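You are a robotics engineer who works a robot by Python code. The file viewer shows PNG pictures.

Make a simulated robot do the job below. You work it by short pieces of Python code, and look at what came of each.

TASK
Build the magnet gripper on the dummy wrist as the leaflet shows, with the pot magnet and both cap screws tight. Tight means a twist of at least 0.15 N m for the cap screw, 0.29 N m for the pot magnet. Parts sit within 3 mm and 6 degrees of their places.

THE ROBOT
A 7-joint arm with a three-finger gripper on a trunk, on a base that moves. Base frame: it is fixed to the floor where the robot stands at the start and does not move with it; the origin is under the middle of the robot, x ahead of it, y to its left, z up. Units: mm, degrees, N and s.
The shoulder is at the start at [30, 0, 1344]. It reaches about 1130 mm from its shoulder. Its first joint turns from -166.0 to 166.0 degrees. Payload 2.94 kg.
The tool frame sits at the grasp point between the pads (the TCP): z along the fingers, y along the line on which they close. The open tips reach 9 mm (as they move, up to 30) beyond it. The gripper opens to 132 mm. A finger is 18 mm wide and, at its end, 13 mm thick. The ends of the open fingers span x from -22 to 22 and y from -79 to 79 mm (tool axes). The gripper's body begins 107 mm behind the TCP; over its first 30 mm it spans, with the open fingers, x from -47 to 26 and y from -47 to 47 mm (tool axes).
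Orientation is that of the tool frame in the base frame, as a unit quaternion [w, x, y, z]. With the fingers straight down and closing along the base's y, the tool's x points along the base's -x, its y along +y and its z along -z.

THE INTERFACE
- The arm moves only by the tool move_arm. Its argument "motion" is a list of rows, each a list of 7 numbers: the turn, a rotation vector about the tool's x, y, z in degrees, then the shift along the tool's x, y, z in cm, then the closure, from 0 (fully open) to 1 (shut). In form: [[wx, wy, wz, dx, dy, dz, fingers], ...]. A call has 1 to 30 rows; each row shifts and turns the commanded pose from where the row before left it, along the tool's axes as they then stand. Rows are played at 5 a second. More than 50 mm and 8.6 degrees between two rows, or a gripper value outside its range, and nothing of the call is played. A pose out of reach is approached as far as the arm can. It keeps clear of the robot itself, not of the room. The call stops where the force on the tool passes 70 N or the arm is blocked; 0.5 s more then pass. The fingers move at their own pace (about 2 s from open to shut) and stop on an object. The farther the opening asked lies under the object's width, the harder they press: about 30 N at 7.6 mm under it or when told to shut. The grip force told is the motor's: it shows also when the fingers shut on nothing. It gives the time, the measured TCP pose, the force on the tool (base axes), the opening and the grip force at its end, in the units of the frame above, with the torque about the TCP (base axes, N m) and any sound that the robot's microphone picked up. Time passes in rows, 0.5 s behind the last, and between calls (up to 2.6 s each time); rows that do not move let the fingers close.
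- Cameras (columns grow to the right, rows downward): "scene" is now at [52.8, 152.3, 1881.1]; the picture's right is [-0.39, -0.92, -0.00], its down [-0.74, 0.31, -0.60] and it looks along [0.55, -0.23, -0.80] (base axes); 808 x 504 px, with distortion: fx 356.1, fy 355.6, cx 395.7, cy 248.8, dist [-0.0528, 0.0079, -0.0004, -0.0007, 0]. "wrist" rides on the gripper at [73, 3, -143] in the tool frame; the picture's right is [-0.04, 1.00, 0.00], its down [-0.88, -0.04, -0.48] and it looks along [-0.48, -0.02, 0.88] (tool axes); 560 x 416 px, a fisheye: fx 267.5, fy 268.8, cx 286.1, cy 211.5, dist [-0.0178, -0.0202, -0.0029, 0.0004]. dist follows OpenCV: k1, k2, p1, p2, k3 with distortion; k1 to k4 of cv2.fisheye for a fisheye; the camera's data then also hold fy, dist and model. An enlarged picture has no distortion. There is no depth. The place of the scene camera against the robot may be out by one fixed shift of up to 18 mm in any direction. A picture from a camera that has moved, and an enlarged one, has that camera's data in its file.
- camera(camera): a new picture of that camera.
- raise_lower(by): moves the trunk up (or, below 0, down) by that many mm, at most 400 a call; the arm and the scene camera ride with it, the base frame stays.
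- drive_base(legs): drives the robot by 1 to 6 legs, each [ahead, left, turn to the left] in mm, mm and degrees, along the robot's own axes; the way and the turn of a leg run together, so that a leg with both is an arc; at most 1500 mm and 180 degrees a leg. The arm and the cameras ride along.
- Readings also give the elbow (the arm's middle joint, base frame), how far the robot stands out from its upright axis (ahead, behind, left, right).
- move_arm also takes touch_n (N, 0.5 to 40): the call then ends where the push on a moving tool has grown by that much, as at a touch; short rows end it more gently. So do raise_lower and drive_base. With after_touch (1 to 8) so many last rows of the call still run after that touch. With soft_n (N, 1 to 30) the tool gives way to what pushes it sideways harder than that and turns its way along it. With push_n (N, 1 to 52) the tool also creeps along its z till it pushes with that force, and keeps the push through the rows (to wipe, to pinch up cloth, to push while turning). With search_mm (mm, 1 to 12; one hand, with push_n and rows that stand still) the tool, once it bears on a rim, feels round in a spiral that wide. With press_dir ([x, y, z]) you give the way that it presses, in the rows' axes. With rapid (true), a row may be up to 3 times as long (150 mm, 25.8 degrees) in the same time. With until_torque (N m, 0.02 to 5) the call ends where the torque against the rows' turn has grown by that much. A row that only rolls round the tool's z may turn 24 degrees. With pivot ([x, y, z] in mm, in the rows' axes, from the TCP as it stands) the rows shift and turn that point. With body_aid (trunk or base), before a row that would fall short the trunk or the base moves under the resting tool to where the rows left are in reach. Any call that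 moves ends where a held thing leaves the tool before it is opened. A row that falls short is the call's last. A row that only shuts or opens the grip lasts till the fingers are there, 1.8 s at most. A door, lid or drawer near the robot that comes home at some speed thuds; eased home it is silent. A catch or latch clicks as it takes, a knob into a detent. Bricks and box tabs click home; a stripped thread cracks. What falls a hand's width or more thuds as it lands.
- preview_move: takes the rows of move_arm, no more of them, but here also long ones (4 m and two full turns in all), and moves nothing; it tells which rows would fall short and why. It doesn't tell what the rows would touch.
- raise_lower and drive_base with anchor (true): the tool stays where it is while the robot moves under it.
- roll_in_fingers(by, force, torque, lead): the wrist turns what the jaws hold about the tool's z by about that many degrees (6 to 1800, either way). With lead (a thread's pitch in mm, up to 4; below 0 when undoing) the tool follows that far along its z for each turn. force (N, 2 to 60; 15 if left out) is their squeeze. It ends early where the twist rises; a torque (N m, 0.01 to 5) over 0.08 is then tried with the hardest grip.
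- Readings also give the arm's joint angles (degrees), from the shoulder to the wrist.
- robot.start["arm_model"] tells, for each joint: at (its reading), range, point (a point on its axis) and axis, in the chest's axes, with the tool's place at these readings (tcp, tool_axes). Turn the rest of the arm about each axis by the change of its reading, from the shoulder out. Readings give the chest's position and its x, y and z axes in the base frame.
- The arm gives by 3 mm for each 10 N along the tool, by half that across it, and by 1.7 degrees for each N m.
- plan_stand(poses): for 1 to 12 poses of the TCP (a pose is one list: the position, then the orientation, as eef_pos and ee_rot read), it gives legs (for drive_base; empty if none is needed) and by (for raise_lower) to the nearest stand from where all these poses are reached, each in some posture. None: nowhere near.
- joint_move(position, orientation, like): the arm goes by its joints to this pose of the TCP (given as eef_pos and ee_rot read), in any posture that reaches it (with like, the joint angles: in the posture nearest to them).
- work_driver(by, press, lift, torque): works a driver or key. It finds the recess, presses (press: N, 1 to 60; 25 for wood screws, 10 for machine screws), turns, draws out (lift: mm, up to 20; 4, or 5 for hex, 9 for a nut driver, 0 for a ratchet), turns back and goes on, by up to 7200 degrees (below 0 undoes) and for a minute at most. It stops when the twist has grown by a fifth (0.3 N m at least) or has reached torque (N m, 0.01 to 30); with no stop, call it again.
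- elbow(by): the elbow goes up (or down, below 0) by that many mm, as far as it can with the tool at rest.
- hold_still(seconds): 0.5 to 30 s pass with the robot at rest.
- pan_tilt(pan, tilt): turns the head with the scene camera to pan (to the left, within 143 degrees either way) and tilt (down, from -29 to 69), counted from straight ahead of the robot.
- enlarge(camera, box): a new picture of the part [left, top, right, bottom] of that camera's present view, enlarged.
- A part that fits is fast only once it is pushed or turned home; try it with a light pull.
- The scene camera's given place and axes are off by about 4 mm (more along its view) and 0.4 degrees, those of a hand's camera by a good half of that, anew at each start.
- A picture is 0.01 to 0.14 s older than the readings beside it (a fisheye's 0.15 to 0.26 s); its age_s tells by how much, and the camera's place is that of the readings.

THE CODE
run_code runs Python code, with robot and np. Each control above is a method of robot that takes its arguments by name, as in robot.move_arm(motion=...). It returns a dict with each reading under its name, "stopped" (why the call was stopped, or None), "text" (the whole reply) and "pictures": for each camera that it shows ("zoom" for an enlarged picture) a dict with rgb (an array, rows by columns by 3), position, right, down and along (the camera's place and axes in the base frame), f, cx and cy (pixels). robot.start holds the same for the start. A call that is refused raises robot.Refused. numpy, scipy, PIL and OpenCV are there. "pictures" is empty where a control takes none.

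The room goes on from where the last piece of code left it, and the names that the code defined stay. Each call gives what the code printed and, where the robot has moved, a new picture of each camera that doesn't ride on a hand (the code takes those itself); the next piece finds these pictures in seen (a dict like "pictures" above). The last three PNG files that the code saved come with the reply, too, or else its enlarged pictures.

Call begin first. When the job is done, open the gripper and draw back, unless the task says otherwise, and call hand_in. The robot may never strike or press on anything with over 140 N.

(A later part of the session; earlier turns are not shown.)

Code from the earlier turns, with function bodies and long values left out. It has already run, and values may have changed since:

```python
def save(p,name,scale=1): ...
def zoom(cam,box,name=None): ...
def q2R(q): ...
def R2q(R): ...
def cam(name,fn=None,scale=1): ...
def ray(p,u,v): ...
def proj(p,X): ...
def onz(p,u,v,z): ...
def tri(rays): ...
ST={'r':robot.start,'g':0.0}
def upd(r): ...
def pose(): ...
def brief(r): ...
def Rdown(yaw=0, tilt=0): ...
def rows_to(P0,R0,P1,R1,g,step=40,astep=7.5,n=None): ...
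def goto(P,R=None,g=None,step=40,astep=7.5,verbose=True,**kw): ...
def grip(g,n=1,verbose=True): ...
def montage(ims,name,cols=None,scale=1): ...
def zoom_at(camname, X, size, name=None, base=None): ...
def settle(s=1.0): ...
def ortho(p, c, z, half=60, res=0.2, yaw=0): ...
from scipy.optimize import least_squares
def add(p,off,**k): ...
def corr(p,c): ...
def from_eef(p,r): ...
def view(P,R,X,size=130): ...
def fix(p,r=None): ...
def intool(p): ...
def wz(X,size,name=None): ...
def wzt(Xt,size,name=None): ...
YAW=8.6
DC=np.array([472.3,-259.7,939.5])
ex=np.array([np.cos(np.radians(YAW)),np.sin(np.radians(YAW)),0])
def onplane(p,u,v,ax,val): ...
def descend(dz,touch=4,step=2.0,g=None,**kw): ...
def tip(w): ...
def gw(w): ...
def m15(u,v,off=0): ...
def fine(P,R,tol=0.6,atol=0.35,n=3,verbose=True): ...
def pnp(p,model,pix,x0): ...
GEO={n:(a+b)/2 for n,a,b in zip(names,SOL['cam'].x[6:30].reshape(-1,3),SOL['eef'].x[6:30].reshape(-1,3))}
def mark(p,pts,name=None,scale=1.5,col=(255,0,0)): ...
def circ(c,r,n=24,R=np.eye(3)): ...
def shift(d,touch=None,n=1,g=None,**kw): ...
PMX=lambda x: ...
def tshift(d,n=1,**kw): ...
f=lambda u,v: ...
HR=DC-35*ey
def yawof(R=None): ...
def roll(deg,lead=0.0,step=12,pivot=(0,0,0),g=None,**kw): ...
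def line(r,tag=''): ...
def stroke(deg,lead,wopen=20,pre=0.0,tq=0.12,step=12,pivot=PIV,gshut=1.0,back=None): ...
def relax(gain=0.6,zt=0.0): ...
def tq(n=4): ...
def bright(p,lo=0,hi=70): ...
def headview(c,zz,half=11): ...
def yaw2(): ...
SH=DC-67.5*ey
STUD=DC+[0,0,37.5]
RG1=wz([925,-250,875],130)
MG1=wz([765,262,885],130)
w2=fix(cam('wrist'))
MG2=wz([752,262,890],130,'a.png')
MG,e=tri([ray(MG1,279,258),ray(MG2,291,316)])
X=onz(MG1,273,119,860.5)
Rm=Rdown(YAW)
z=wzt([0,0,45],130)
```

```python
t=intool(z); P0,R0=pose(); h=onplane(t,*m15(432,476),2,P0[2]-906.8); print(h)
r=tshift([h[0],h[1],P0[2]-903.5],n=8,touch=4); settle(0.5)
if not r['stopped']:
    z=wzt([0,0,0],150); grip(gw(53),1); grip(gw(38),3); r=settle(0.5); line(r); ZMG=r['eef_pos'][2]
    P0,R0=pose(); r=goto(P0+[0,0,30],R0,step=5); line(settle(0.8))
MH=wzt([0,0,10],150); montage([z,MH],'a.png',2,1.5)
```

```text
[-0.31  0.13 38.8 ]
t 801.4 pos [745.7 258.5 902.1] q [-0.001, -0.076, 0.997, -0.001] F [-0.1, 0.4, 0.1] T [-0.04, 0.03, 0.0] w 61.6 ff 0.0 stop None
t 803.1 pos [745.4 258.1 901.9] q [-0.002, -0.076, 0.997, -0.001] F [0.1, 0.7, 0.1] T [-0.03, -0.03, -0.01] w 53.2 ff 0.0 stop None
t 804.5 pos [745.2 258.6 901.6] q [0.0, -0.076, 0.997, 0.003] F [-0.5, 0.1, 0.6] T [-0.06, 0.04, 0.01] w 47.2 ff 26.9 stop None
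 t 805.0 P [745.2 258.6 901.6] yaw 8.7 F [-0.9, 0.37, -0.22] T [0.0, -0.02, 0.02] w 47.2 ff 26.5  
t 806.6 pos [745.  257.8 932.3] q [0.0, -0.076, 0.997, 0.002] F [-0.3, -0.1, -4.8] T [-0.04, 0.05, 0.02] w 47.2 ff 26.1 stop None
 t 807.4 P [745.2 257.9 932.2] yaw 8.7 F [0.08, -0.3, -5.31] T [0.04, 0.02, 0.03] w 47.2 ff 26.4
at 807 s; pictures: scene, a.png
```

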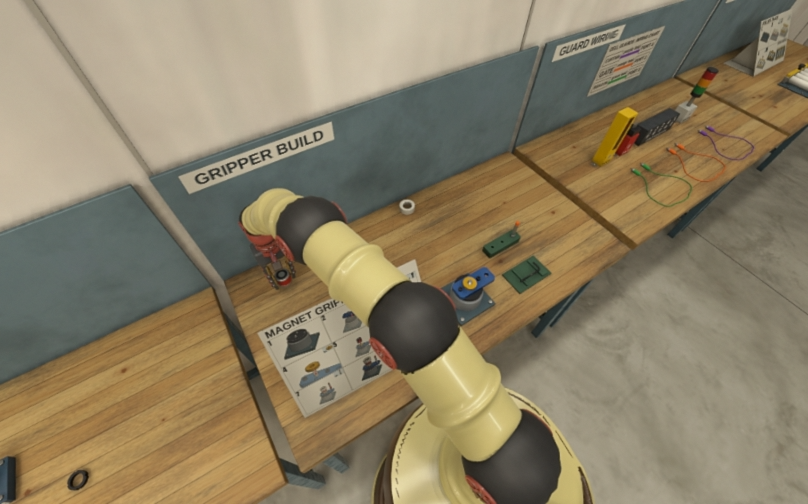

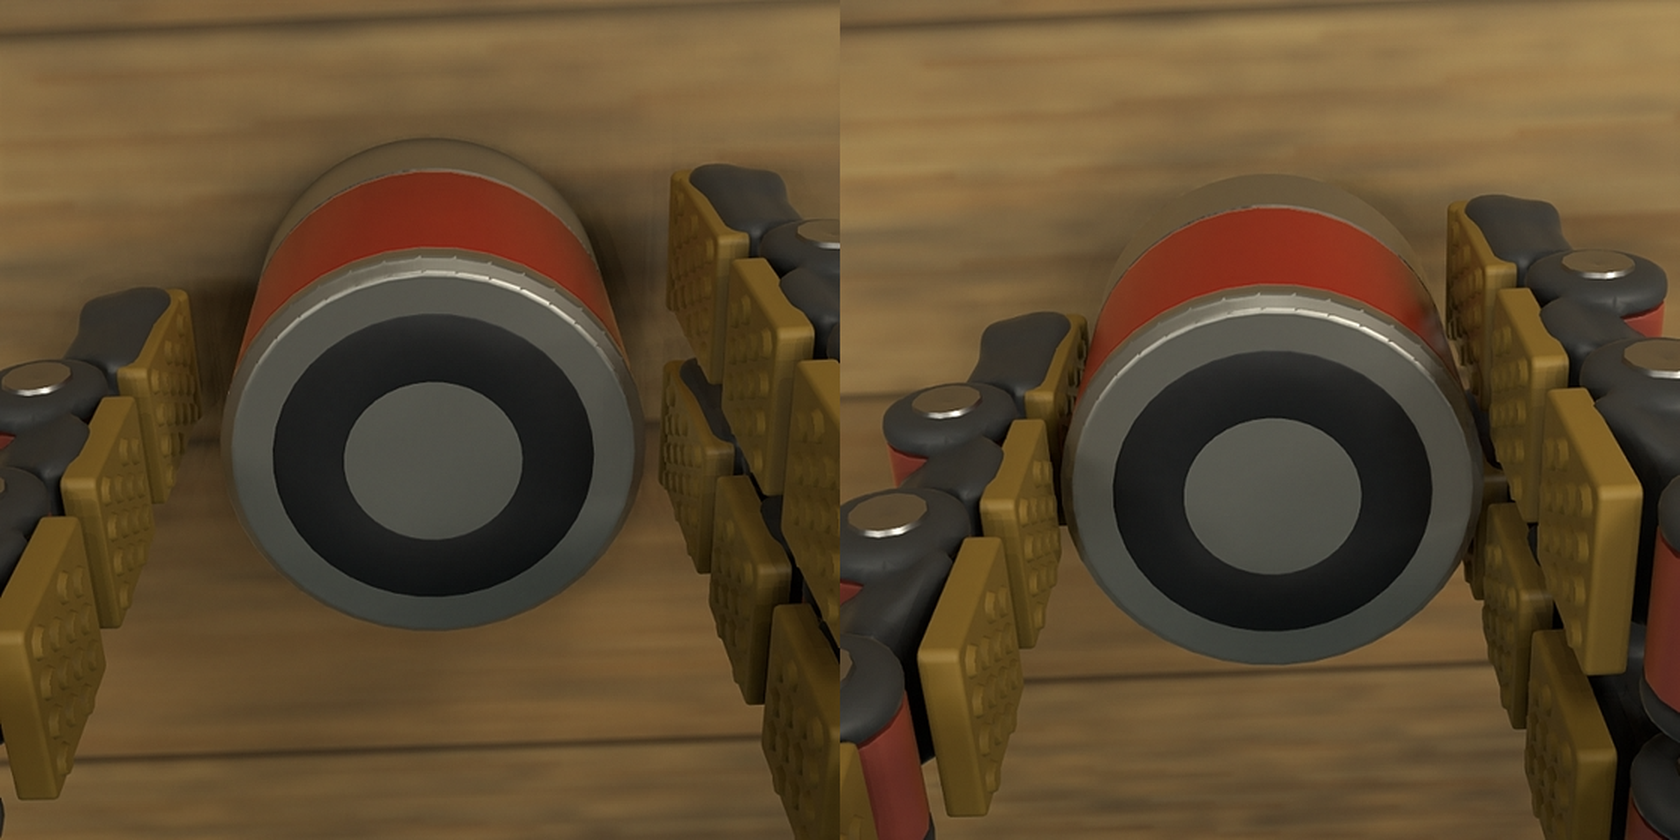

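```python
t=intool(MH); mt=onplane(t,*m15(1273,496,840),2,-5.2); mb=onplane(t,*m15(1268,174,840),2,40.5); print(mt,mb,np.linalg.norm(onplane(t,*m15(1113,492,840),2,-5.2)-onplane(t,*m15(1432,486,840),2,-5.2)))
t0=intool(z); print(onplane(t0,*m15(433,460),2,-4.7),onplane(t0,*m15(428,138),2,41))
ST['load']=5.4
goto([745,258,1060],Rm,step=25,verbose=False); goto([760,0,1060],Rm,step=30,verbose=False); goto([740,-260,1060],Rm,step=30,verbose=False)
Rp=Rdown(YAW+90); Pt=DC-Rp@np.array([mt[0],mt[1],0]); Pt[2]=1060
goto(Pt,Rp,step=25); Pt[2]=1023; goto(Pt,Rp,step=8,touch_n=4); fine(Pt,Rp,n=2)
z=wzt([20,0,35],190); mark(z,np.vstack([circ(SH,7),circ(STUD,5.5),circ(HR+[0,0,7],6.5),circ(DC+[0,0,23],21),GEO['A'],GEO['C']]),'a.png',2)
zoom('scene',[435,255,495,305],'b.png')
```

```text
[-0.46 -0.03 -5.2 ] [23.41  0.68 40.5 ] 35.73123325401119
[ 0.17 -0.01 -4.7 ] [24.    0.71 41.  ]
t 817.9 pos [ 472.7 -258.4 1061.5] q [0.0, 0.759, -0.651, -0.004] F [0.2, 0.5, -4.9] T [-0.02, -0.01, -0.01] w 47.2 ff 26.5 stop None
t 820.7 pos [ 471.3 -260.5 1020.7] q [0.002, 0.759, -0.651, 0.001] F [0.0, -0.8, -5.5] T [-0.01, -0.01, -0.03] w 47.2 ff 26.4 stop None
at [ 471.9 -260.2 1023.2] err [-0.44 -0.04  0.2 ] aerr [-0.46 -0.36 -0.  ] F [0.15, -0.24, -5.13]
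at 823 s; pictures: scene, a.png, b.png
```

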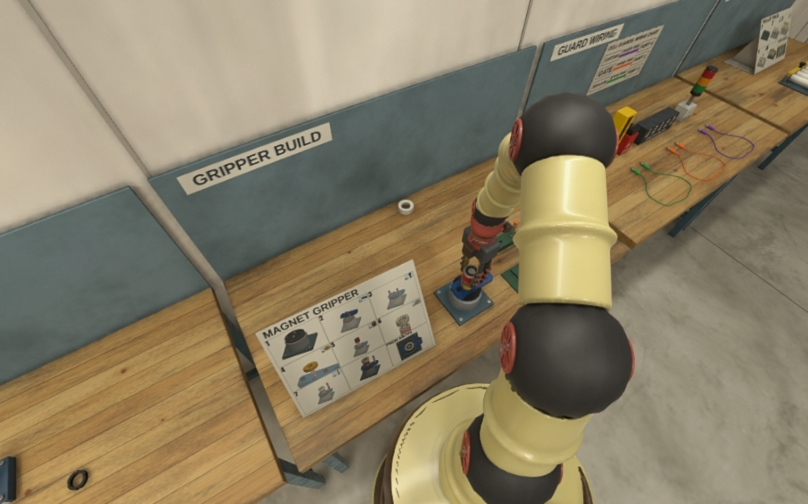

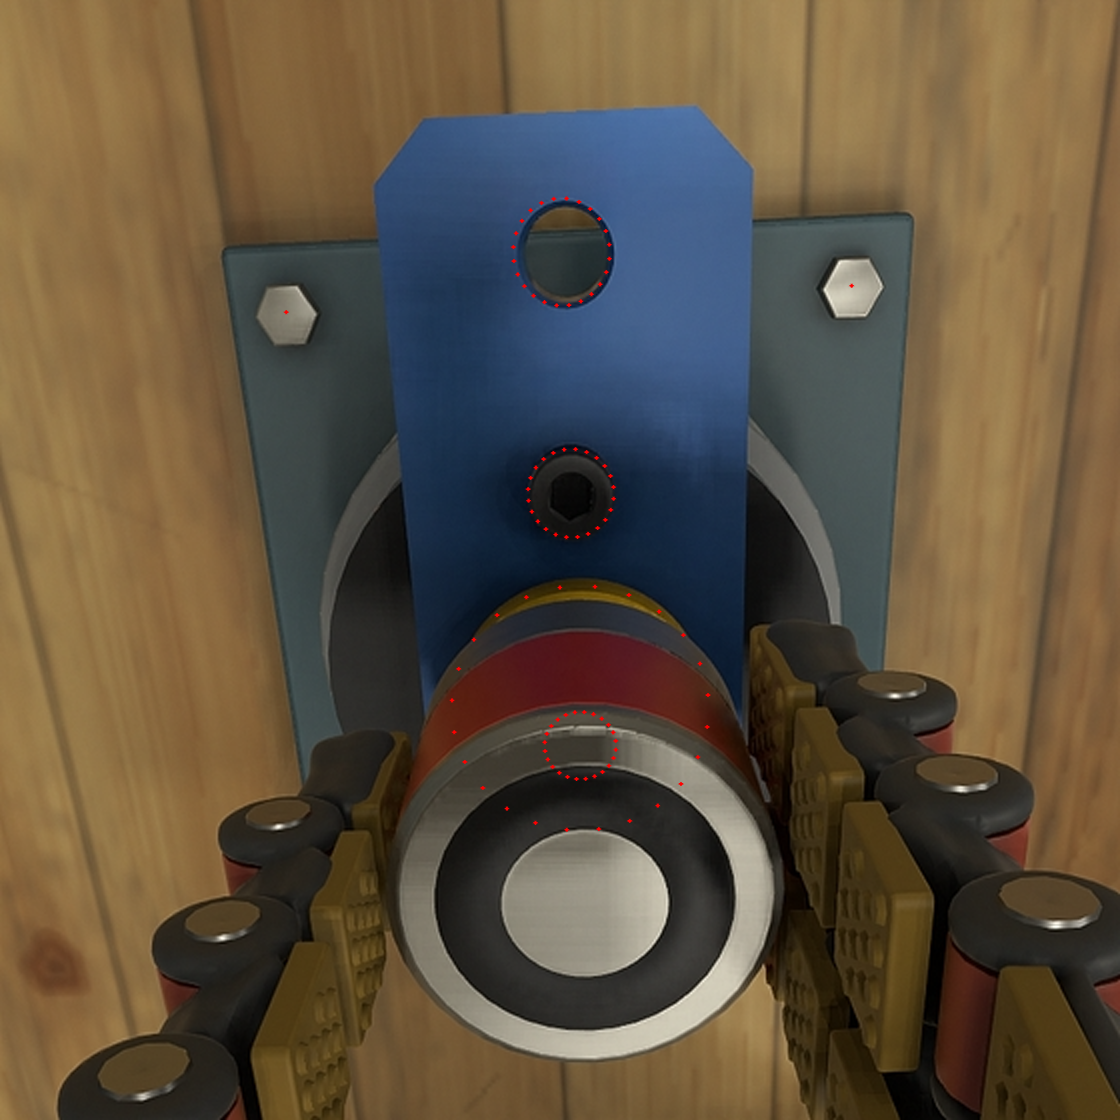

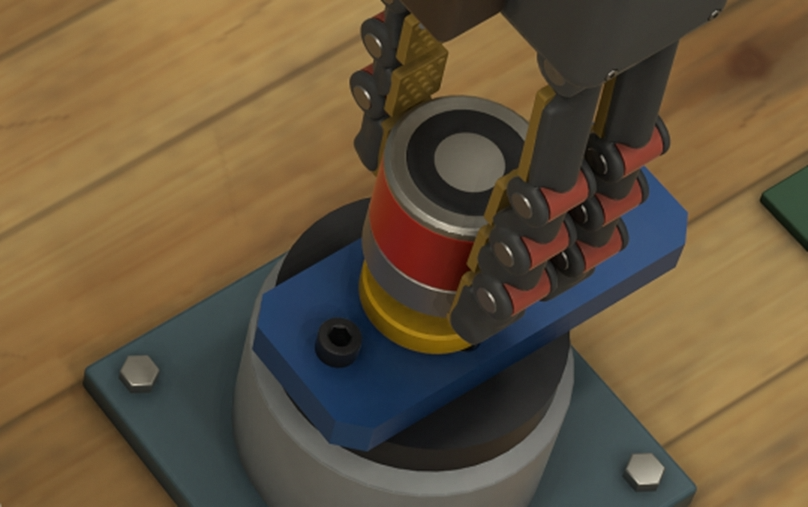

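```python
def world2tool(p,X):
    t=intool(p); M=np.array([p['right'],p['down'],p['along']]); Mt=np.array([t['right'],t['down'],t['along']])
    return t['position']+Mt.T@(M@(np.array(X)-p['position']))
st=world2tool(z,STUD); print(st)
t=intool(z); print('top now',onplane(t,(585+.5)/2-.5,(903+.5)/2-.5,2,-5.2))
tshift([st[0]-0.2+0.3,st[1]+0.2-0.2,0]); r=descend(22,touch=4,step=0.8); line(settle(0.6))
z=wzt([20,0,35],190,'a.png'); zoom('scene',[435,255,495,305],'b.png')
```

```text
[-0.88 -0.4  46.36]
top now [-0.45 -0.11 -5.2 ]
t 823.8 pos [ 472.3 -259.9 1022.9] q [0.001, 0.758, -0.652, 0.005] F [0.5, -0.3, -4.9] T [0.0, 0.04, -0.01] w 47.2 ff 26.3 stop None
t 827.0 pos [ 472.8 -261.4 1013.9] q [0.001, 0.758, -0.652, 0.005] F [1.3, -2.4, -5.0] T [-0.07, -0.02, 0.01] w 47.2 ff 26.9 stop stopped in row 13: the force on the tool changed by as much as was asked; the commanded pose now lies on the row's line, as far along as the tool got
 t 827.6 P [ 472.8 -261.4 1013.9] yaw 98.6 F [1.61, -2.51, -4.07] T [-0.03, -0.03, 0.01] w 47.2 ff 26.8
at 828 s; pictures: scene, a.png, b.png
```

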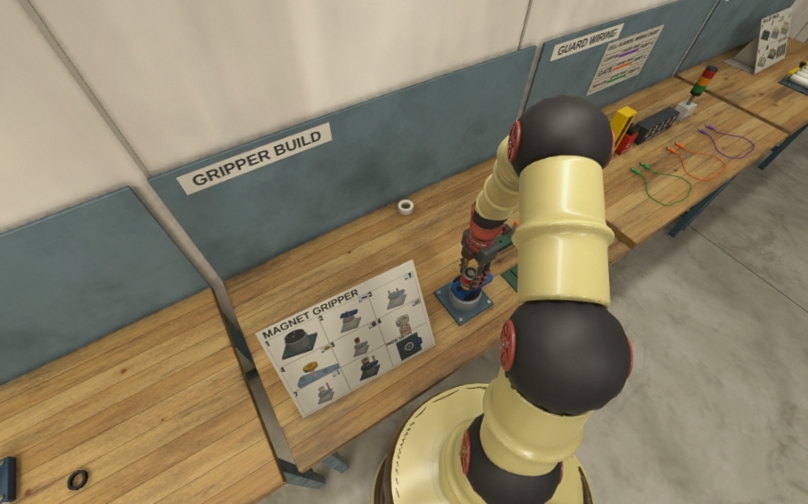

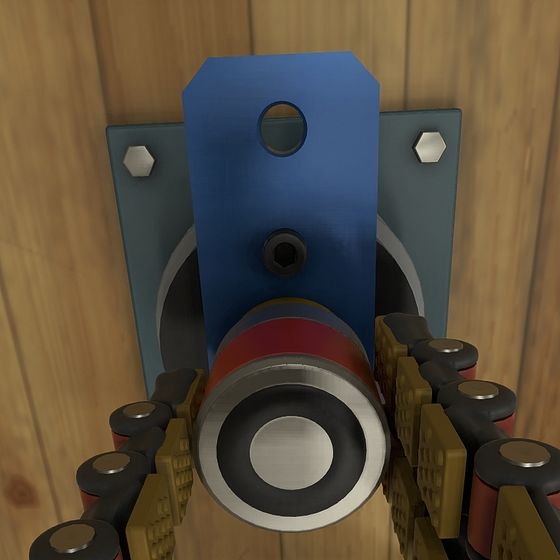

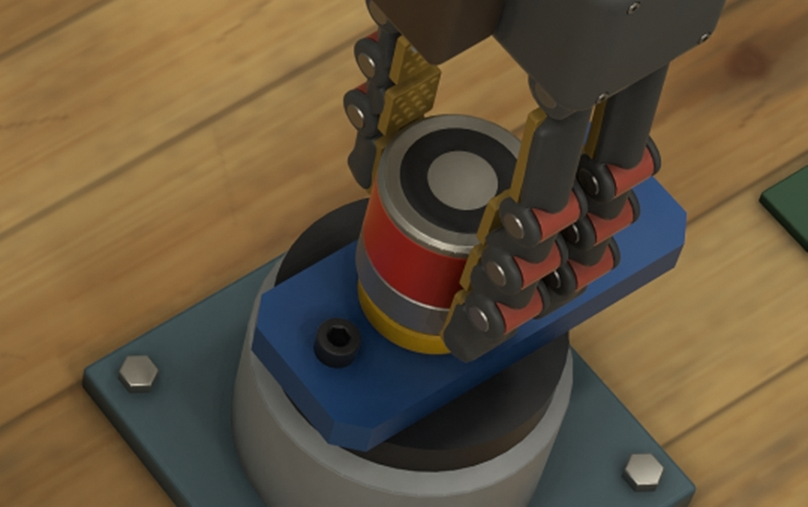

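```python
shift([0.3,-0.5,0]); r=descend(12,touch=9,step=0.7); line(settle(0.6))
```

```text
t 827.8 pos [ 472.8 -261.3 1013.9] q [0.001, 0.758, -0.652, 0.006] F [0.4, -3.1, -4.7] T [-0.02, -0.02, 0.06] w 47.2 ff 26.5 stop None
t 829.6 pos [ 472.8 -261.4 1013.9] q [0.001, 0.758, -0.652, 0.005] F [-0.2, 3.2, -2.5] T [-0.03, -0.13, -0.01] w 47.2 ff 26.4 stop stopped in row 6: the force on the tool changed by as much as was asked; the commanded pose now lies on the row's line, as far along as the tool got
 t 830.2 P [ 472.8 -261.4 1013.9] yaw 98.6 F [0.81, 2.43, -3.13] T [0.0, -0.07, 0.03] w 47.2 ff 26.3
at 830 s; pictures: scene
```

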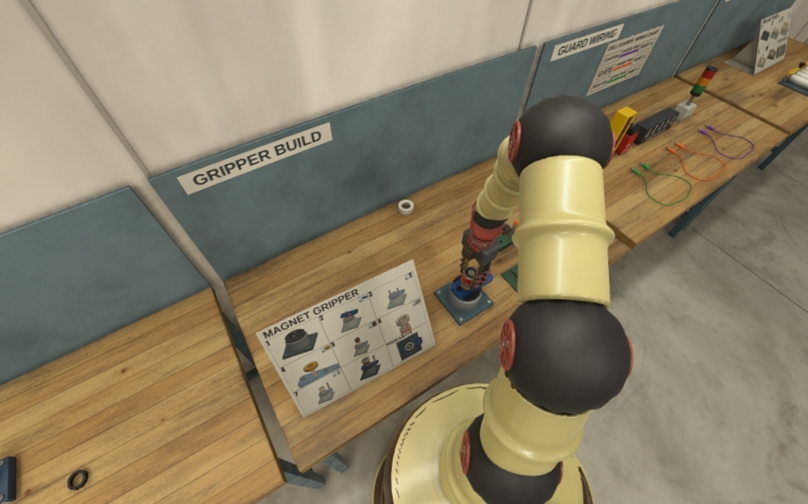

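```python
PM_=(0,0.2,0)
shift([0,0.15,-1.6]); line(settle(0.5))
for i in range(4):
    r=roll(70,1.75,step=8,pivot=PM_,until_torque=0.25); line(r); line(settle(0.5))
    if r['stopped']: break
print(ST['r']['joint angles'])
z=wzt([10,0,25],170,'a.png')
```

```text
t 830.5 pos [ 472.8 -261.4 1013.9] q [0.001, 0.758, -0.652, 0.005] F [0.9, 2.6, -0.1] T [-0.03, -0.08, -0.02] w 47.2 ff 26.8 stop None
 t 831.0 P [ 472.8 -261.4 1013.9] yaw 98.6 F [0.33, 2.27, -0.22] T [0.0, -0.09, -0.01] w 47.2 ff 26.5  
 t 833.2 P [ 470.7 -259.5 1012.8] yaw 28.9 F [-1.3, 3.4, -0.3] T [-0.04, -0.03, 0.06] w 47.2 ff 26.4  
 t 833.7 P [ 470.7 -259.5 1012.8] yaw 28.7 F [-2.77, 3.1, -0.22] T [-0.05, -0.06, 0.05] w 47.2 ff 27.0  
 t 835.9 P [ 471.7 -257.4 1012.6] yaw -41.3 F [0.7, 5.3, -0.2] T [0.02, 0.2, 0.04] w 47.2 ff 26.7  
 t 836.4 P [ 471.7 -257.4 1012.6] yaw -41.5 F [0.87, 4.67, -0.55] T [0.04, 0.21, 0.06] w 47.2 ff 26.6  
 t 838.5 P [ 471.7 -258.8 1011.8] yaw -111.0 F [4.1, 3.6, -3.8] T [0.18, 0.22, 0.05] w 47.2 ff 26.4  
 t 839.0 P [ 471.7 -258.8 1011.8] yaw -111.0 F [3.99, 4.15, -4.58] T [0.16, 0.22, 0.07] w 47.2 ff 26.3  
 t 841.1 P [ 473.1 -259.4 1013.2] yaw 178.9 F [3.0, 4.3, -4.1] T [0.26, -0.14, 0.04] w 47.2 ff 27.3  
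 t 841.6 P [ 473.1 -259.4 1013.2] yaw 178.5 F [3.54, 4.12, -4.15] T [0.26, -0.11, 0.05] w 47.2 ff 26.9  
[30.9, 18.3, 41.6, 93.5, 1.3, 26.2, 149.4]
at 842 s; pictures: scene, a.png
```

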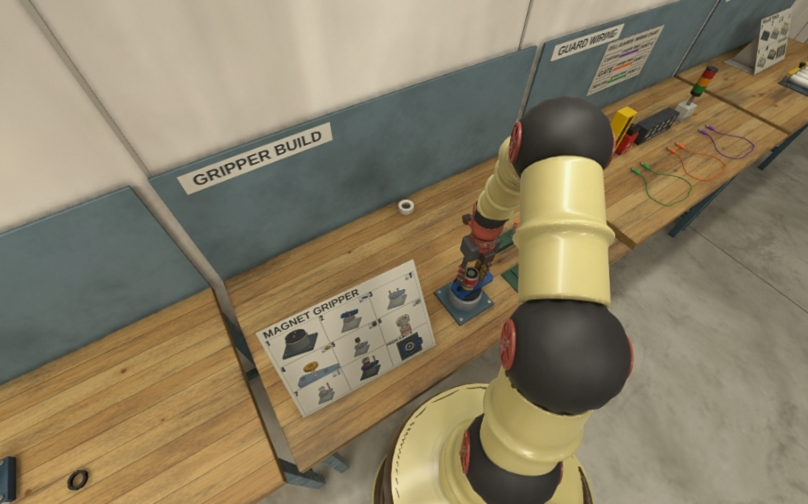

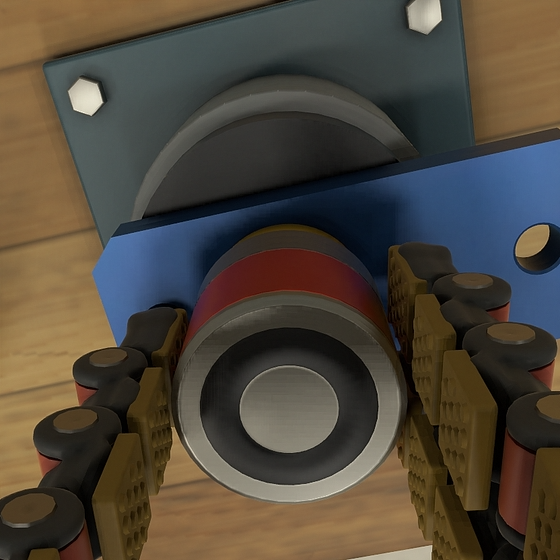

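```python
shift([0.4,0.6,0]); line(settle(0.5)); tshift([0,0,-2.2]); line(settle(0.6),'pull'); tshift([0,0,3.2]); line(settle(0.6))
```

```text
t 841.8 pos [ 473.1 -259.4 1013.2] q [-0.003, 1.0, -0.013, 0.003] F [3.4, 4.2, -4.6] T [0.27, -0.13, 0.01] w 47.2 ff 26.9 stop None
 t 842.3 P [ 473.1 -259.4 1013.2] yaw 178.5 F [3.44, 4.14, -4.2] T [0.24, -0.09, 0.07] w 47.2 ff 26.6  
t 842.7 pos [ 473.1 -259.4 1013.2] q [-0.003, 1.0, -0.013, 0.003] F [4.1, 3.8, -9.6] T [0.24, -0.14, 0.04] w 47.2 ff 26.6 stop None
pull t 843.3 P [ 473.1 -259.4 1013.2] yaw 178.5 F [4.47, 3.97, -8.78] T [0.27, -0.16, 0.03] w 47.2 ff 26.2  
t 843.8 pos [ 473.1 -259.4 1013.2] q [-0.002, 1.0, -0.013, 0.003] F [5.3, 3.9, -1.1] T [0.3, -0.08, 0.05] w 47.2 ff 26.6 stop None
 t 844.4 P [ 473.1 -259.4 1013.2] yaw 178.5 F [5.86, 4.08, -2.83] T [0.3, -0.12, 0.04] w 47.2 ff 26.4
at 844 s; pictures: scene
```

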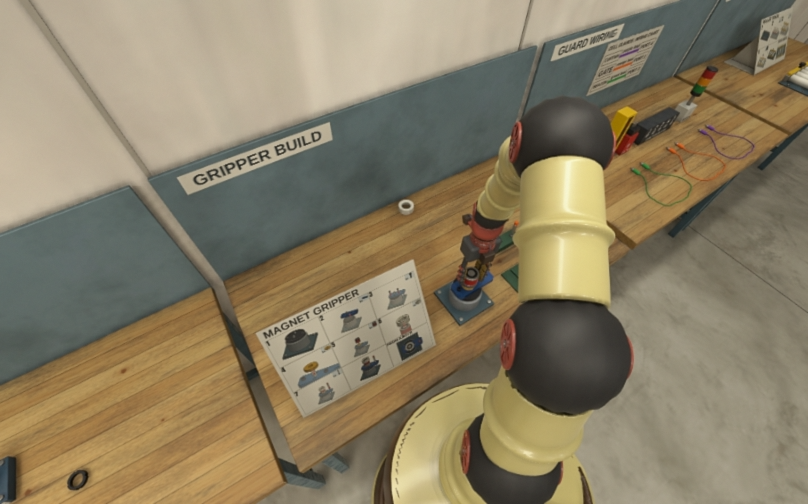

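```python
ST['load']=0
grip(gw(58),2); roll(-140,0,step=20,pivot=PM_); r=roll(-140,0,step=20,pivot=PM_); P0,R0=pose(); fine([DC[0],DC[1],1012],Rdown(98.6),n=2)
z=wzt([0,0,0],130,'a.png')
```

```text
t 846.5 pos [ 473.5 -260.2 1012.8] q [-0.003, 1.0, -0.016, 0.003] F [0.7, 0.1, -0.4] T [0.01, 0.02, 0.02] w 57.5 ff 0.1 stop None
at [ 472.9 -260.8 1012.9] err [ 0.6 -1.1  0.9] aerr [ 0.09 -0.07 -0.  ] F [-0.12, -0.07, -0.05]
at 853 s; pictures: scene, a.png
```

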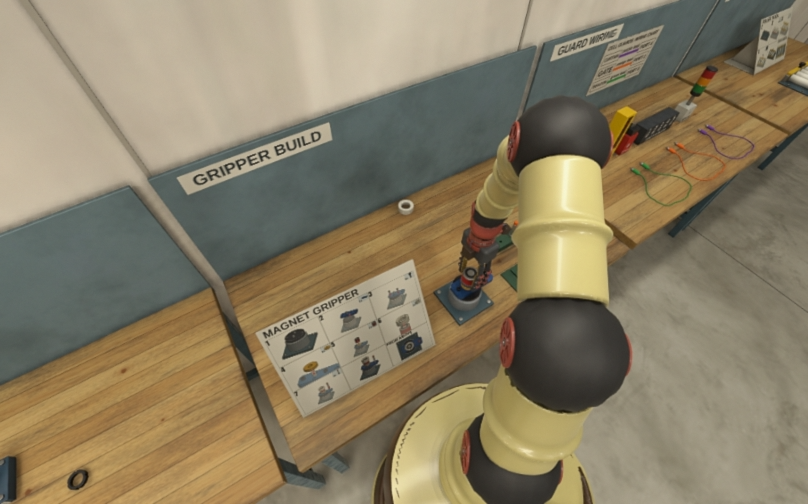

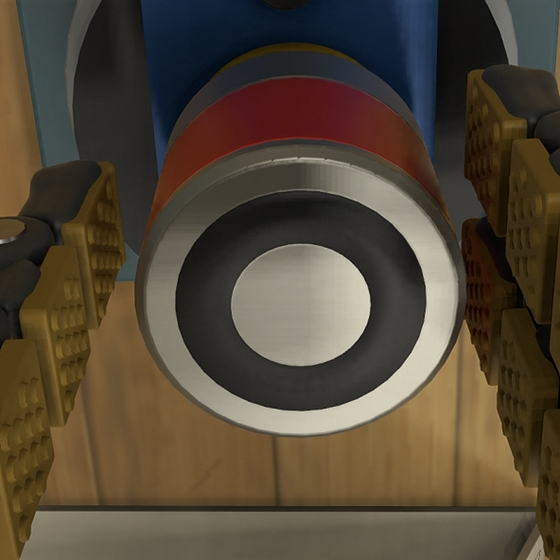

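```python
t=intool(z)
for zz in [-6,-5,-4,-3]: print(onplane(t,301,305,2,zz),np.linalg.norm(onplane(t,176,301,2,zz)-onplane(t,426,296,2,zz)))
h=onplane(t,301,305,2,-4.3); tshift([h[0],h[1]-0.1,0])
def mstroke(back=True,tq=0.2):
    if back:
        grip(gw(57),1,verbose=False)
        d=98.6-yaw2(); roll(-d,0,step=20,pivot=PM_)
    grip(gw(38),2,verbose=False)
    r=roll(280,1.75,step=10,pivot=PM_,until_torque=tq); line(r)
    return r
r=mstroke(False)
for i in range(3):
    if r['stopped']: break
    relax(0.4); r=mstroke()
z=wzt([10,0,25],170,'a.png')
```

```text
[-0.51  0.9  -6.  ] 35.38200187355136
[-1.05  0.9  -5.  ] 35.6401041687515
[-1.6   0.89 -4.  ] 35.89820646395162
[-2.15  0.89 -3.  ] 36.156308759151734
t 853.3 pos [ 471.7 -259.2 1011.4] q [-0.001, 0.758, -0.652, 0.0] F [-0.7, 0.2, 0.8] T [0.0, -0.01, 0.01] w 57.5 ff 0.0 stop None
 t 860.8 P [ 472.4 -259.2 1010.5] yaw 178.1 F [0.6, 3.4, 0.7] T [-0.06, -0.05, 0.06] w 46.9 ff 27.2  
 t 872.7 P [ 471.9 -259.2 1009.5] yaw 178.4 F [-2.2, -0.5, -0.3] T [-0.05, -0.02, 0.03] w 47.3 ff 26.8  
 t 884.9 P [ 473.  -259.4 1010.5] yaw 178.7 F [2.8, -0.3, -0.2] T [-0.12, 0.03, 0.01] w 47.4 ff 27.3  
 t 897.4 P [ 471.1 -260.1 1011. ] yaw 178.6 F [-1.7, 3.1, 0.3] T [0.06, -0.05, 0.06] w 47.3 ff 27.0
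at 897 s; pictures: scene, a.png
```

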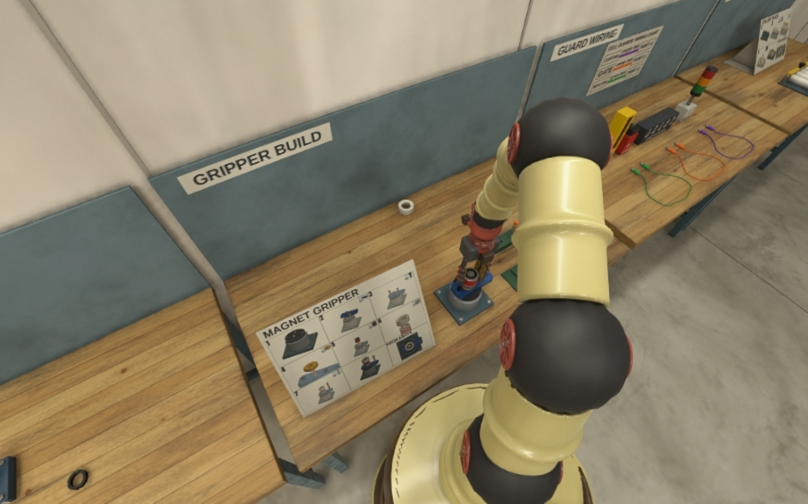

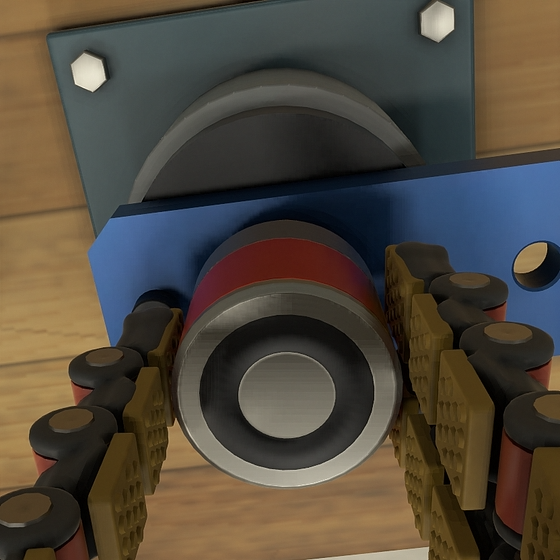

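```python
grip(gw(57),1,verbose=False); tshift([0,0,4.5])
for i in range(4):
    r=mstroke()
    if r['stopped']: break
    relax(0.4)
line(settle(0.5)); z=wzt([10,0,25],170,'a.png'); zoom('scene',[440,258,495,302],'b.png')
```

```text
t 899.0 pos [ 471.9 -259.8 1006.4] q [0.0, 1.0, -0.012, -0.001] F [-0.1, 0.4, -1.2] T [0.02, 0.01, 0.01] w 56.9 ff 0.1 stop None
 t 905.1 P [ 472.2 -259.6 1006.6] yaw 66.6 F [-2.6, -1.5, -0.8] T [0.1, 0.18, -0.19] w 47.1 ff 27.0 stopped in row 5: the torque grew by the amount asked; the commanded pose is now the measured one 
 t 905.6 P [ 472.2 -259.6 1006.6] yaw 66.6 F [-2.87, -1.29, 0.34] T [0.04, 0.18, -0.2] w 47.1 ff 26.6
at 906 s; pictures: scene, a.png, b.png
```

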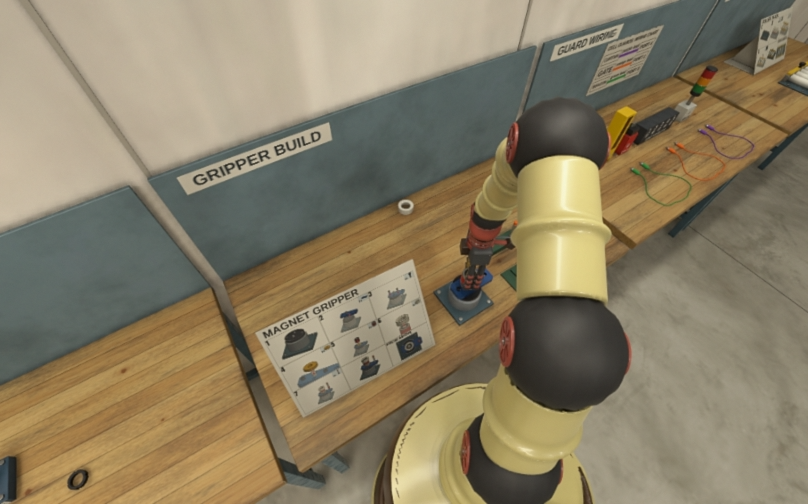

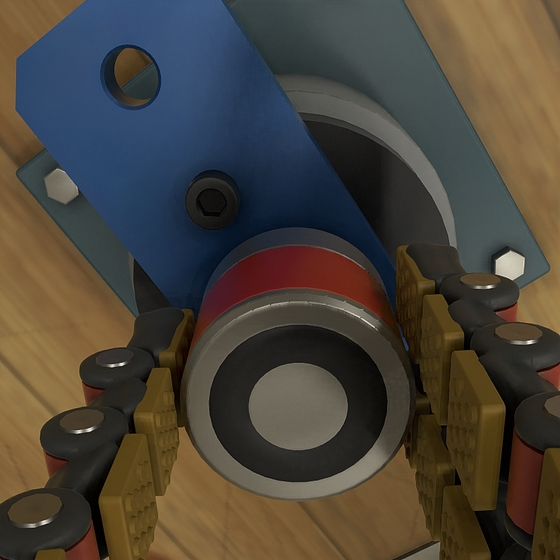

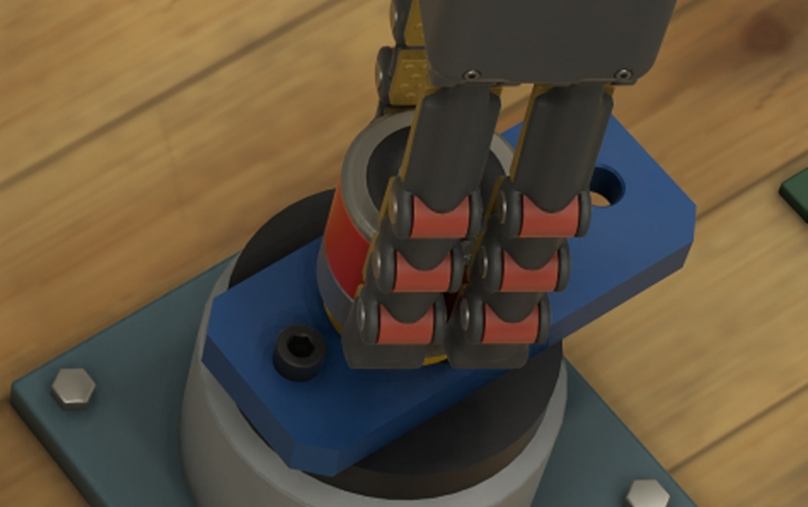

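```python
t=intool(z)
for zz in [-5,-4,-3,-2]: print(onplane(t,298,406,2,zz),np.linalg.norm(onplane(t,209,403,2,zz)-onplane(t,387,399,2,zz)))
for i in range(12):
    r=roll(2.5,0,step=1.25,pivot=PM_); T0=r['torque']; T=tq(2); print(i,'yaw %.1f'%yawof(),T0,T,ST['r']['mean force'],ST['r']['grip_width'],r['stopped'])
    if T[2]>0.6: break
```

```text
[ 0.41  0.05 -5.  ] 35.599220461826185
[-0.12  0.04 -4.  ] 35.85702668105122
[-0.66  0.03 -3.  ] 36.11483290027627
[-1.2   0.02 -2.  ] 36.372639119501315
0 yaw 64.7 [0.05, 0.22, 0.28] [-0.01  0.1   0.19] [-3.13, -1.36, 0.56] 47.1 None
1 yaw 62.4 [0.12, 0.3, 0.29] [-0.17 -0.14  0.23] [-2.96, -2.17, 0.15] 47.1 None
2 yaw 60.0 [-0.19, -0.14, 0.29] [0.07 0.2  0.21] [-3.15, -1.64, 0.23] 47.1 None
3 yaw 57.6 [0.03, 0.17, 0.35] [0.   0.12 0.22] [-4.0, -1.33, 2.18] 47.1 None
4 yaw 55.0 [-0.11, -0.08, 0.36] [0.   0.04 0.28] [1.8, 0.95, 0.2] 47.1 None
5 yaw 52.7 [0.1, 0.06, 0.39] [ 0.03 -0.01  0.27] [2.67, 1.63, 0.34] 47.1 None
6 yaw 50.0 [-0.12, -0.13, 0.4] [-0.07 -0.06  0.28] [1.16, -2.87, -0.35] 47.1 None
7 yaw 47.5 [-0.06, -0.03, 0.42] [ 0.01 -0.01  0.19] [2.96, -0.34, -0.06] 47.1 None
8 yaw 45.0 [0.01, -0.03, 0.49] [ 0.01 -0.    0.32] [2.95, 0.39, -0.36] 47.1 None
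9 yaw 42.6 [0.0, -0.02, 0.47] [-0.01 -0.07  0.35] [2.47, 1.24, -0.22] 47.1 None
10 yaw 40.0 [-0.05, -0.13, 0.57] [-0.04 -0.08  0.34] [-0.22, 2.4, -0.28] 47.1 None
11 yaw 37.8 [0.1, -0.01, 0.53] [-0.07 -0.08  0.42] [-0.88, 2.16, 0.08] 47.1 None
at 925 s; pictures: scene
```

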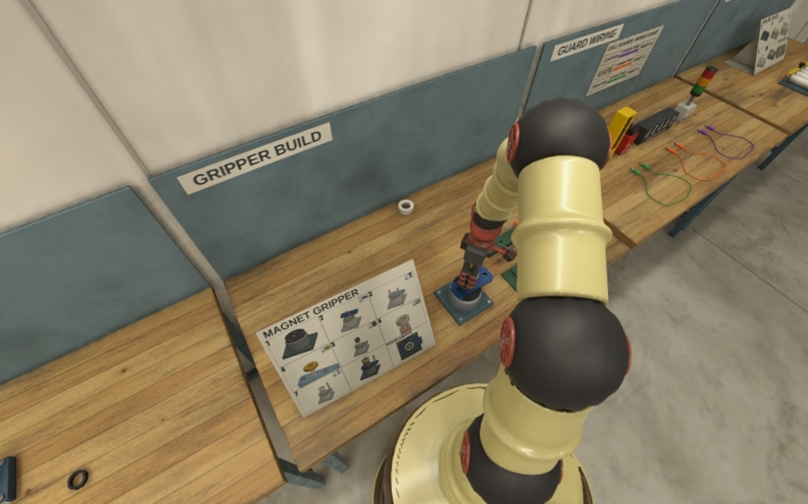

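```python
for i in range(2):
    r=roll(2.5,0,step=1.25,pivot=PM_); T0=r['torque']; T=tq(2); print(i,'yaw %.1f'%yawof(),T0,T)
grip(gw(64),2); P0,R0=pose(); goto(P0+[0,0,60],R0,step=10,verbose=False)
goto([590,-300,1075],Rdown(YAW),verbose=False); settle(0.6)
zoom('scene',[440,262,495,306],'a.png')
R_=Rdown(YAW)
print(robot.plan_stand(poses=[[905.5,-252,892]+R2q(R_),[905.5,-252,960]+R2q(R_),[472,-260,1060]+R2q(R_),[616,-536,960]+R2q(R_)]))
P0,R0=pose()
print(robot.preview_move(motion=rows_to(P0,R0,np.array([905.5,-252,892.]),R_,ST['g'],n=10))['text'])
```

```text
0 yaw 35.4 [-0.03, -0.05, 0.54] [-0.08 -0.08  0.46]
1 yaw 32.6 [-0.05, -0.01, 0.52] [-0.12 -0.1   0.38]
t 929.4 pos [ 471.9 -259.6 1007.1] q [-0.001, -0.277, 0.961, 0.001] F [-0.1, -0.6, -0.2] T [-0.02, 0.0, 0.0] w 63.6 ff 0.1 stop None
{'stopped': None, 'text': 'legs: [[225.0, -450.0, 0.0]]\nby: 0.0', 'legs': [[225.0, -450.0, 0.0]], 'by': 0.0, 'pictures': {}}
would fall short: row 9, 10 (row 9: the arm is stretched; short by 35.0 mm and 0.0 degrees; no clear posture reaches the last pose from here; it does with the base 200.0 mm ahead and 0.0 to the left; with body_aid the robot looks for a place from which the rows are in reach)
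at 933 s; pictures: scene, a.png
```

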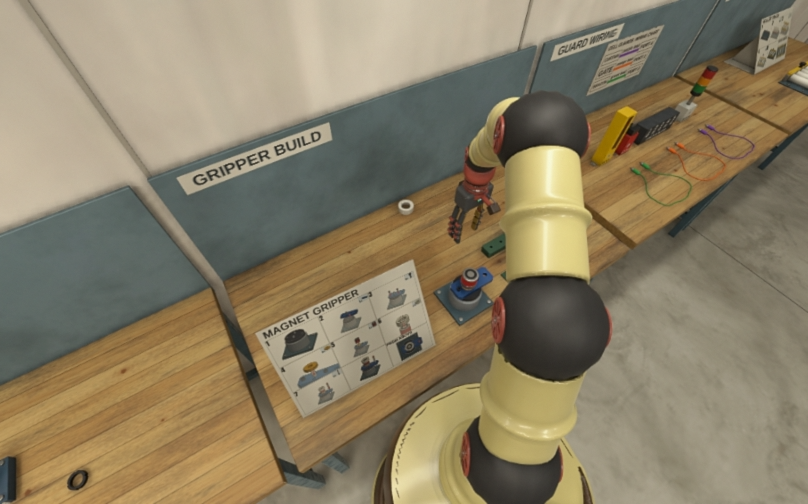

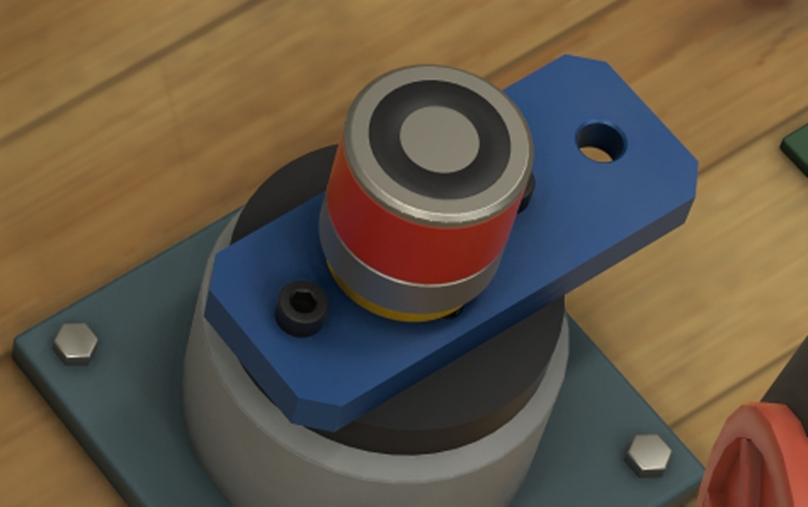

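```python
Rt=Rdown(YAW,16); print(Rt)
RG=np.array([905.5,-252.2,884])
Pg=np.array([RG[0],RG[1],875])-Rt@np.array([0,0,22.5]); print(Pg)
P0,R0=pose(); print(robot.preview_move(motion=rows_to(P0,R0,Pg,Rt,ST['g'],n=10))['text'])
goto(Pg-Rt@np.array([0,0,90.])+[0,-35,0],Rt,g=gw(100),step=30); settle(1)
RG2=wz(RG,130)
goto(Pg-Rt@np.array([0,0,60.]),Rt,step=20); settle(1)
RG3=wz(RG,130); montage([RG2,RG3],'a.png',2,1.5)
zoom('scene',[360,262,400,295]); 
```

```text
[[-0.95 -0.15  0.27]
 [-0.14  0.99  0.04]
 [-0.28  0.   -0.96]]
[ 899.37 -253.13  896.63]
every row is in reach
t 936.0 pos [ 875.2 -292.1  983.3] q [0.135, -0.073, 0.988, 0.01] F [-0.4, -0.3, 0.3] T [0.0, -0.04, -0.01] w 99.5 ff 0.0 stop None
t 938.8 pos [ 881.5 -255.6  955.7] q [0.14, -0.073, 0.987, 0.008] F [0.6, 0.4, 0.0] T [-0.06, -0.04, 0.04] w 99.5 ff 0.1 stop None
at 940 s; pictures: scene, a.png
```

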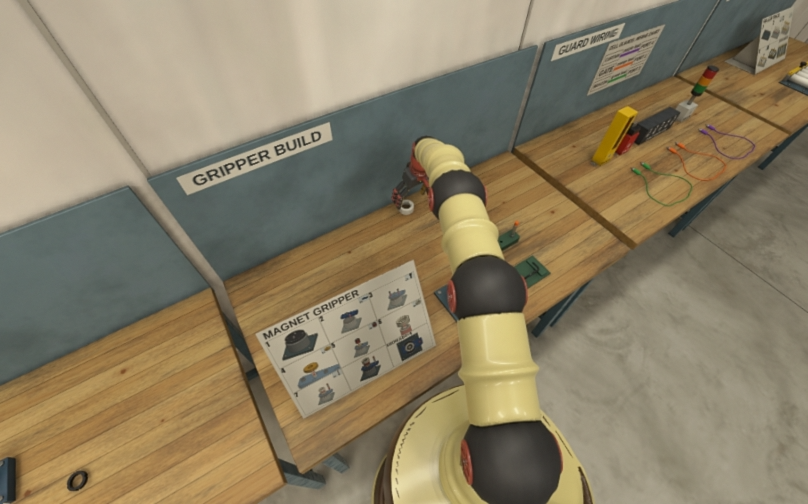

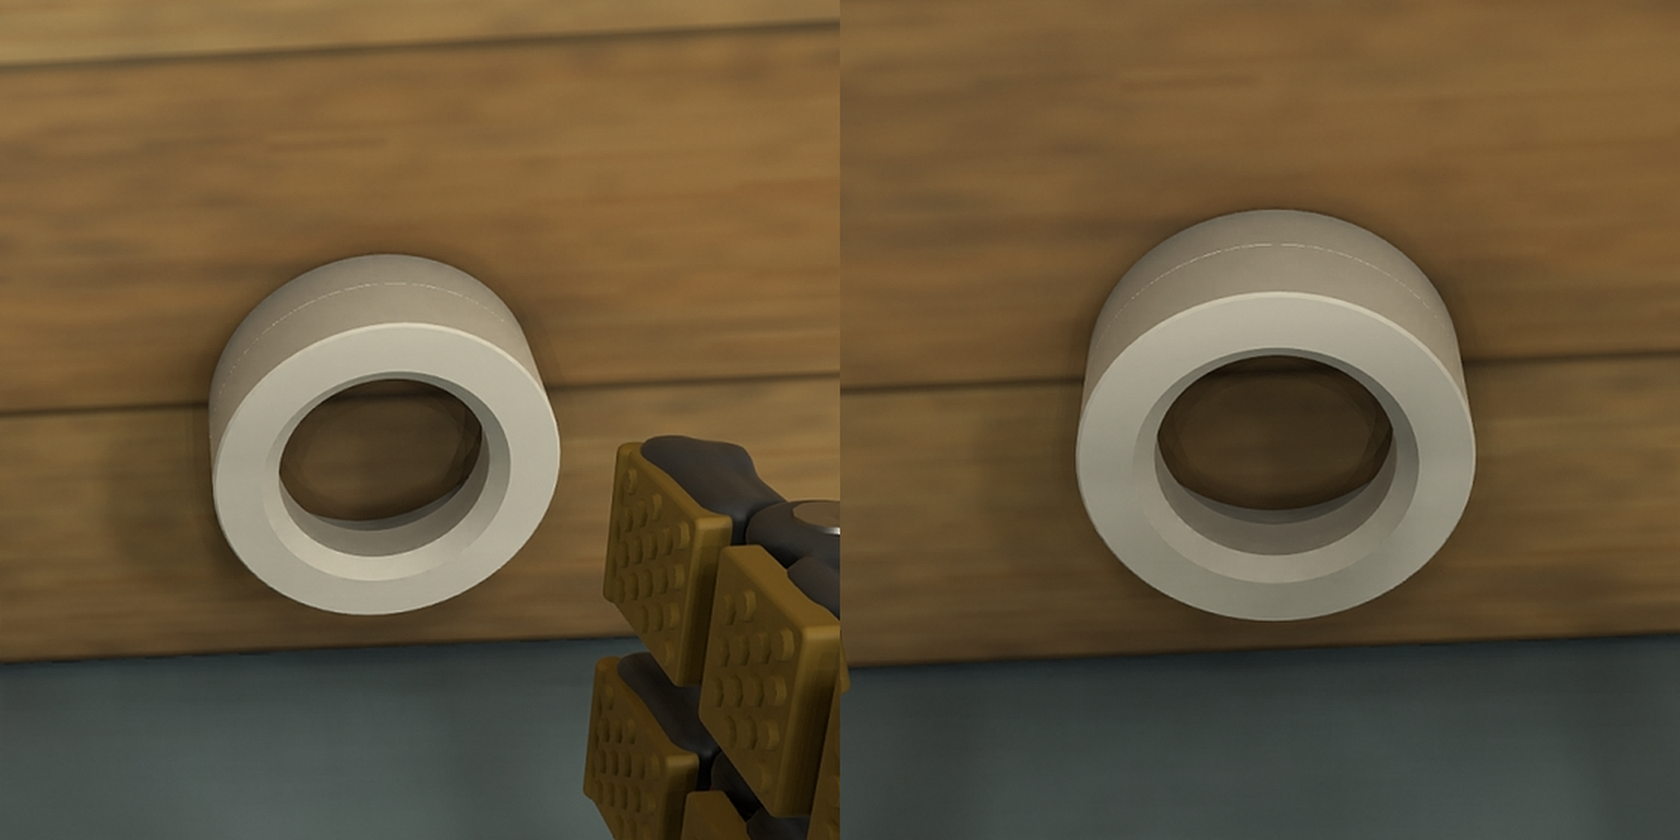

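```python
pts=[(RG3,m15(u,v,840)) for u,v in [(1077,460),(1475,450),(1278,293),(1280,621)]]+[(RG2,m15(u,v)) for u,v in [(214,480),(559,440),(395,323),(375,614)]]
bot=[(RG3,m15(1276,209,840)),(RG2,m15(385,254))]
def f(x):
    o=[np.linalg.norm(onz(p,*uv,x[2])[:2]-x[:2])-x[3] for p,uv in pts]
    o+=[np.linalg.norm(onz(p,*uv,860.5)[:2]-x[:2])-x[3] for p,uv in bot]
    return o
s=least_squares(f,[905,-252,884,28]); print(s.x,s.fun); RG=s.x[:3]; RR=s.x[3]
Pg=np.array([RG[0],RG[1],875.5])-Rt@np.array([0,0,22.5]); print(Pg)
goto(Pg-Rt@np.array([0,0,35.]),Rt,g=gw(2*RR+20),step=10,touch_n=4); fine(Pg-Rt@np.array([0,0,35.]),Rt,n=1)
z=wz(RG,150); mark(z,circ(RG,RR),'a.png')
```

```text
[ 907.59 -251.98  883.37   28.91] [-0.5   0.41  0.05  0.01  0.39 -0.56 -0.15  0.06  0.35 -0.06]
[ 901.46 -252.91  897.13]
t 941.4 pos [ 892.1 -253.7  931. ] q [0.139, -0.077, 0.987, 0.014] F [0.2, 0.6, -0.4] T [-0.01, 0.03, -0.01] w 77.4 ff 0.1 stop None
at [ 892.6 -253.3  930.3] err [ 0.68  1.05 -0.47] aerr [-0.35 -0.29 -0.19] F [-0.14, 0.24, -0.02]
at 943 s; pictures: scene, a.png
```

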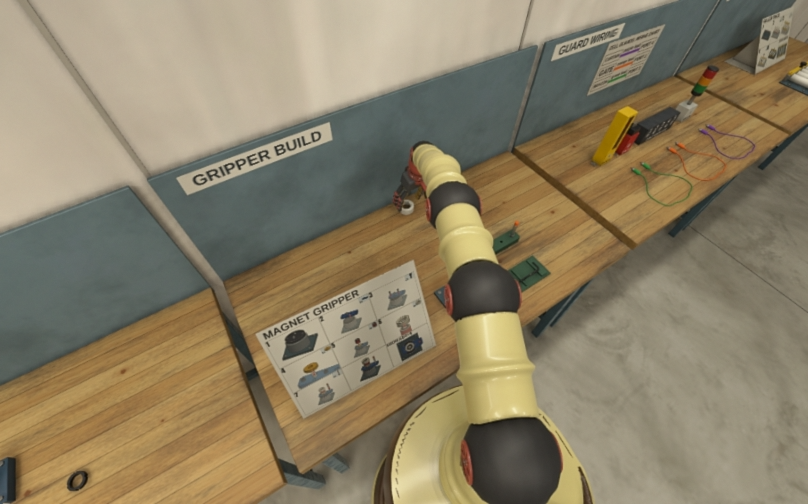

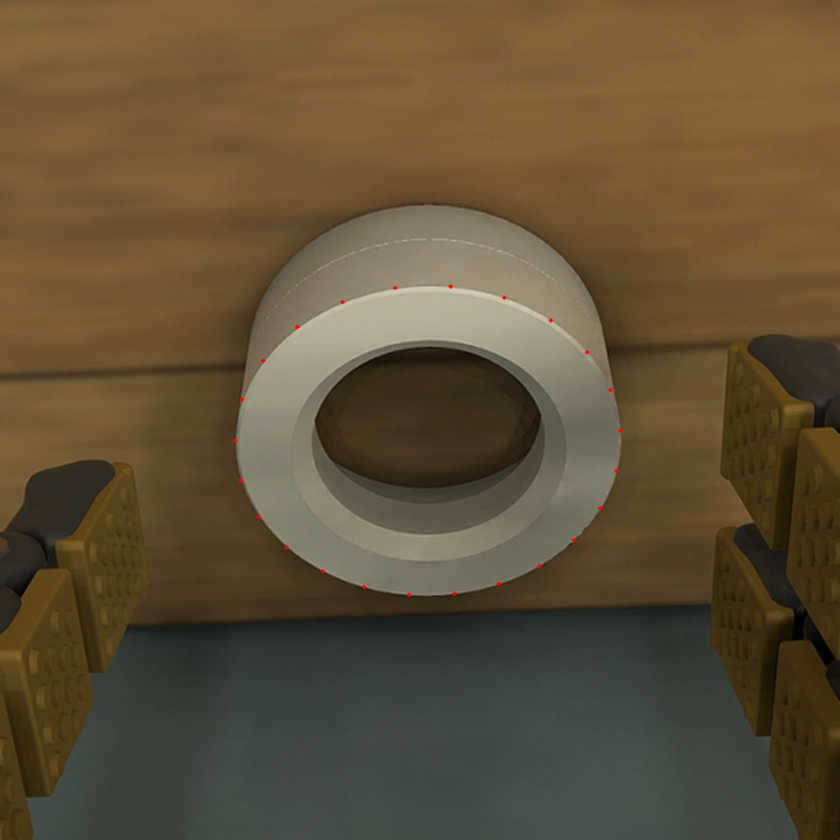

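```python
r=goto(Pg+[0,0,0.5],Rt,step=4,touch_n=3); settle(0.5); z=wz(RG,170)
if not r['stopped']:
    grip(gw(63),1); grip(gw(50),3); line(settle(0.5)); PGR,RGR=pose()
    z1=wz(RG,170)
    goto(PGR+[-6,0,25],RGR,step=5); line(settle(0.6))
    z2=wzt([0,0,20],170); montage([z,z1,z2],'a.png',3)
```

```text
t 946.1 pos [ 899.5 -253.6  899.5] q [0.138, -0.076, 0.987, 0.011] F [0.3, -0.3, 0.4] T [-0.03, -0.02, 0.07] w 77.4 ff 0.1 stop None
t 947.3 pos [ 900.1 -254.7  898.7] q [0.135, -0.075, 0.988, 0.01] F [0.4, -0.3, 0.0] T [0.0, 0.01, -0.03] w 62.7 ff 0.6 stop None
t 948.7 pos [ 901.9 -255.1  899.9] q [0.134, -0.076, 0.988, 0.011] F [0.1, 0.6, 0.1] T [0.02, 0.0, -0.02] w 57.2 ff 23.4 stop None
 t 949.2 P [ 901.9 -255.1  899.9] yaw 8.8 F [-0.43, 0.13, -0.28] T [0.02, -0.02, 0.02] w 57.2 ff 23.0  
t 950.9 pos [ 895.1 -253.8  922.3] q [0.134, -0.076, 0.988, 0.012] F [0.7, 0.6, 0.3] T [-0.02, 0.02, -0.01] w 57.2 ff 23.7 stop None
 t 951.5 P [ 895.1 -253.7  922.4] yaw 8.8 F [0.02, 0.1, -0.31] T [0.0, 0.01, -0.05] w 57.2 ff 23.0
at 951 s; pictures: scene, a.png
```

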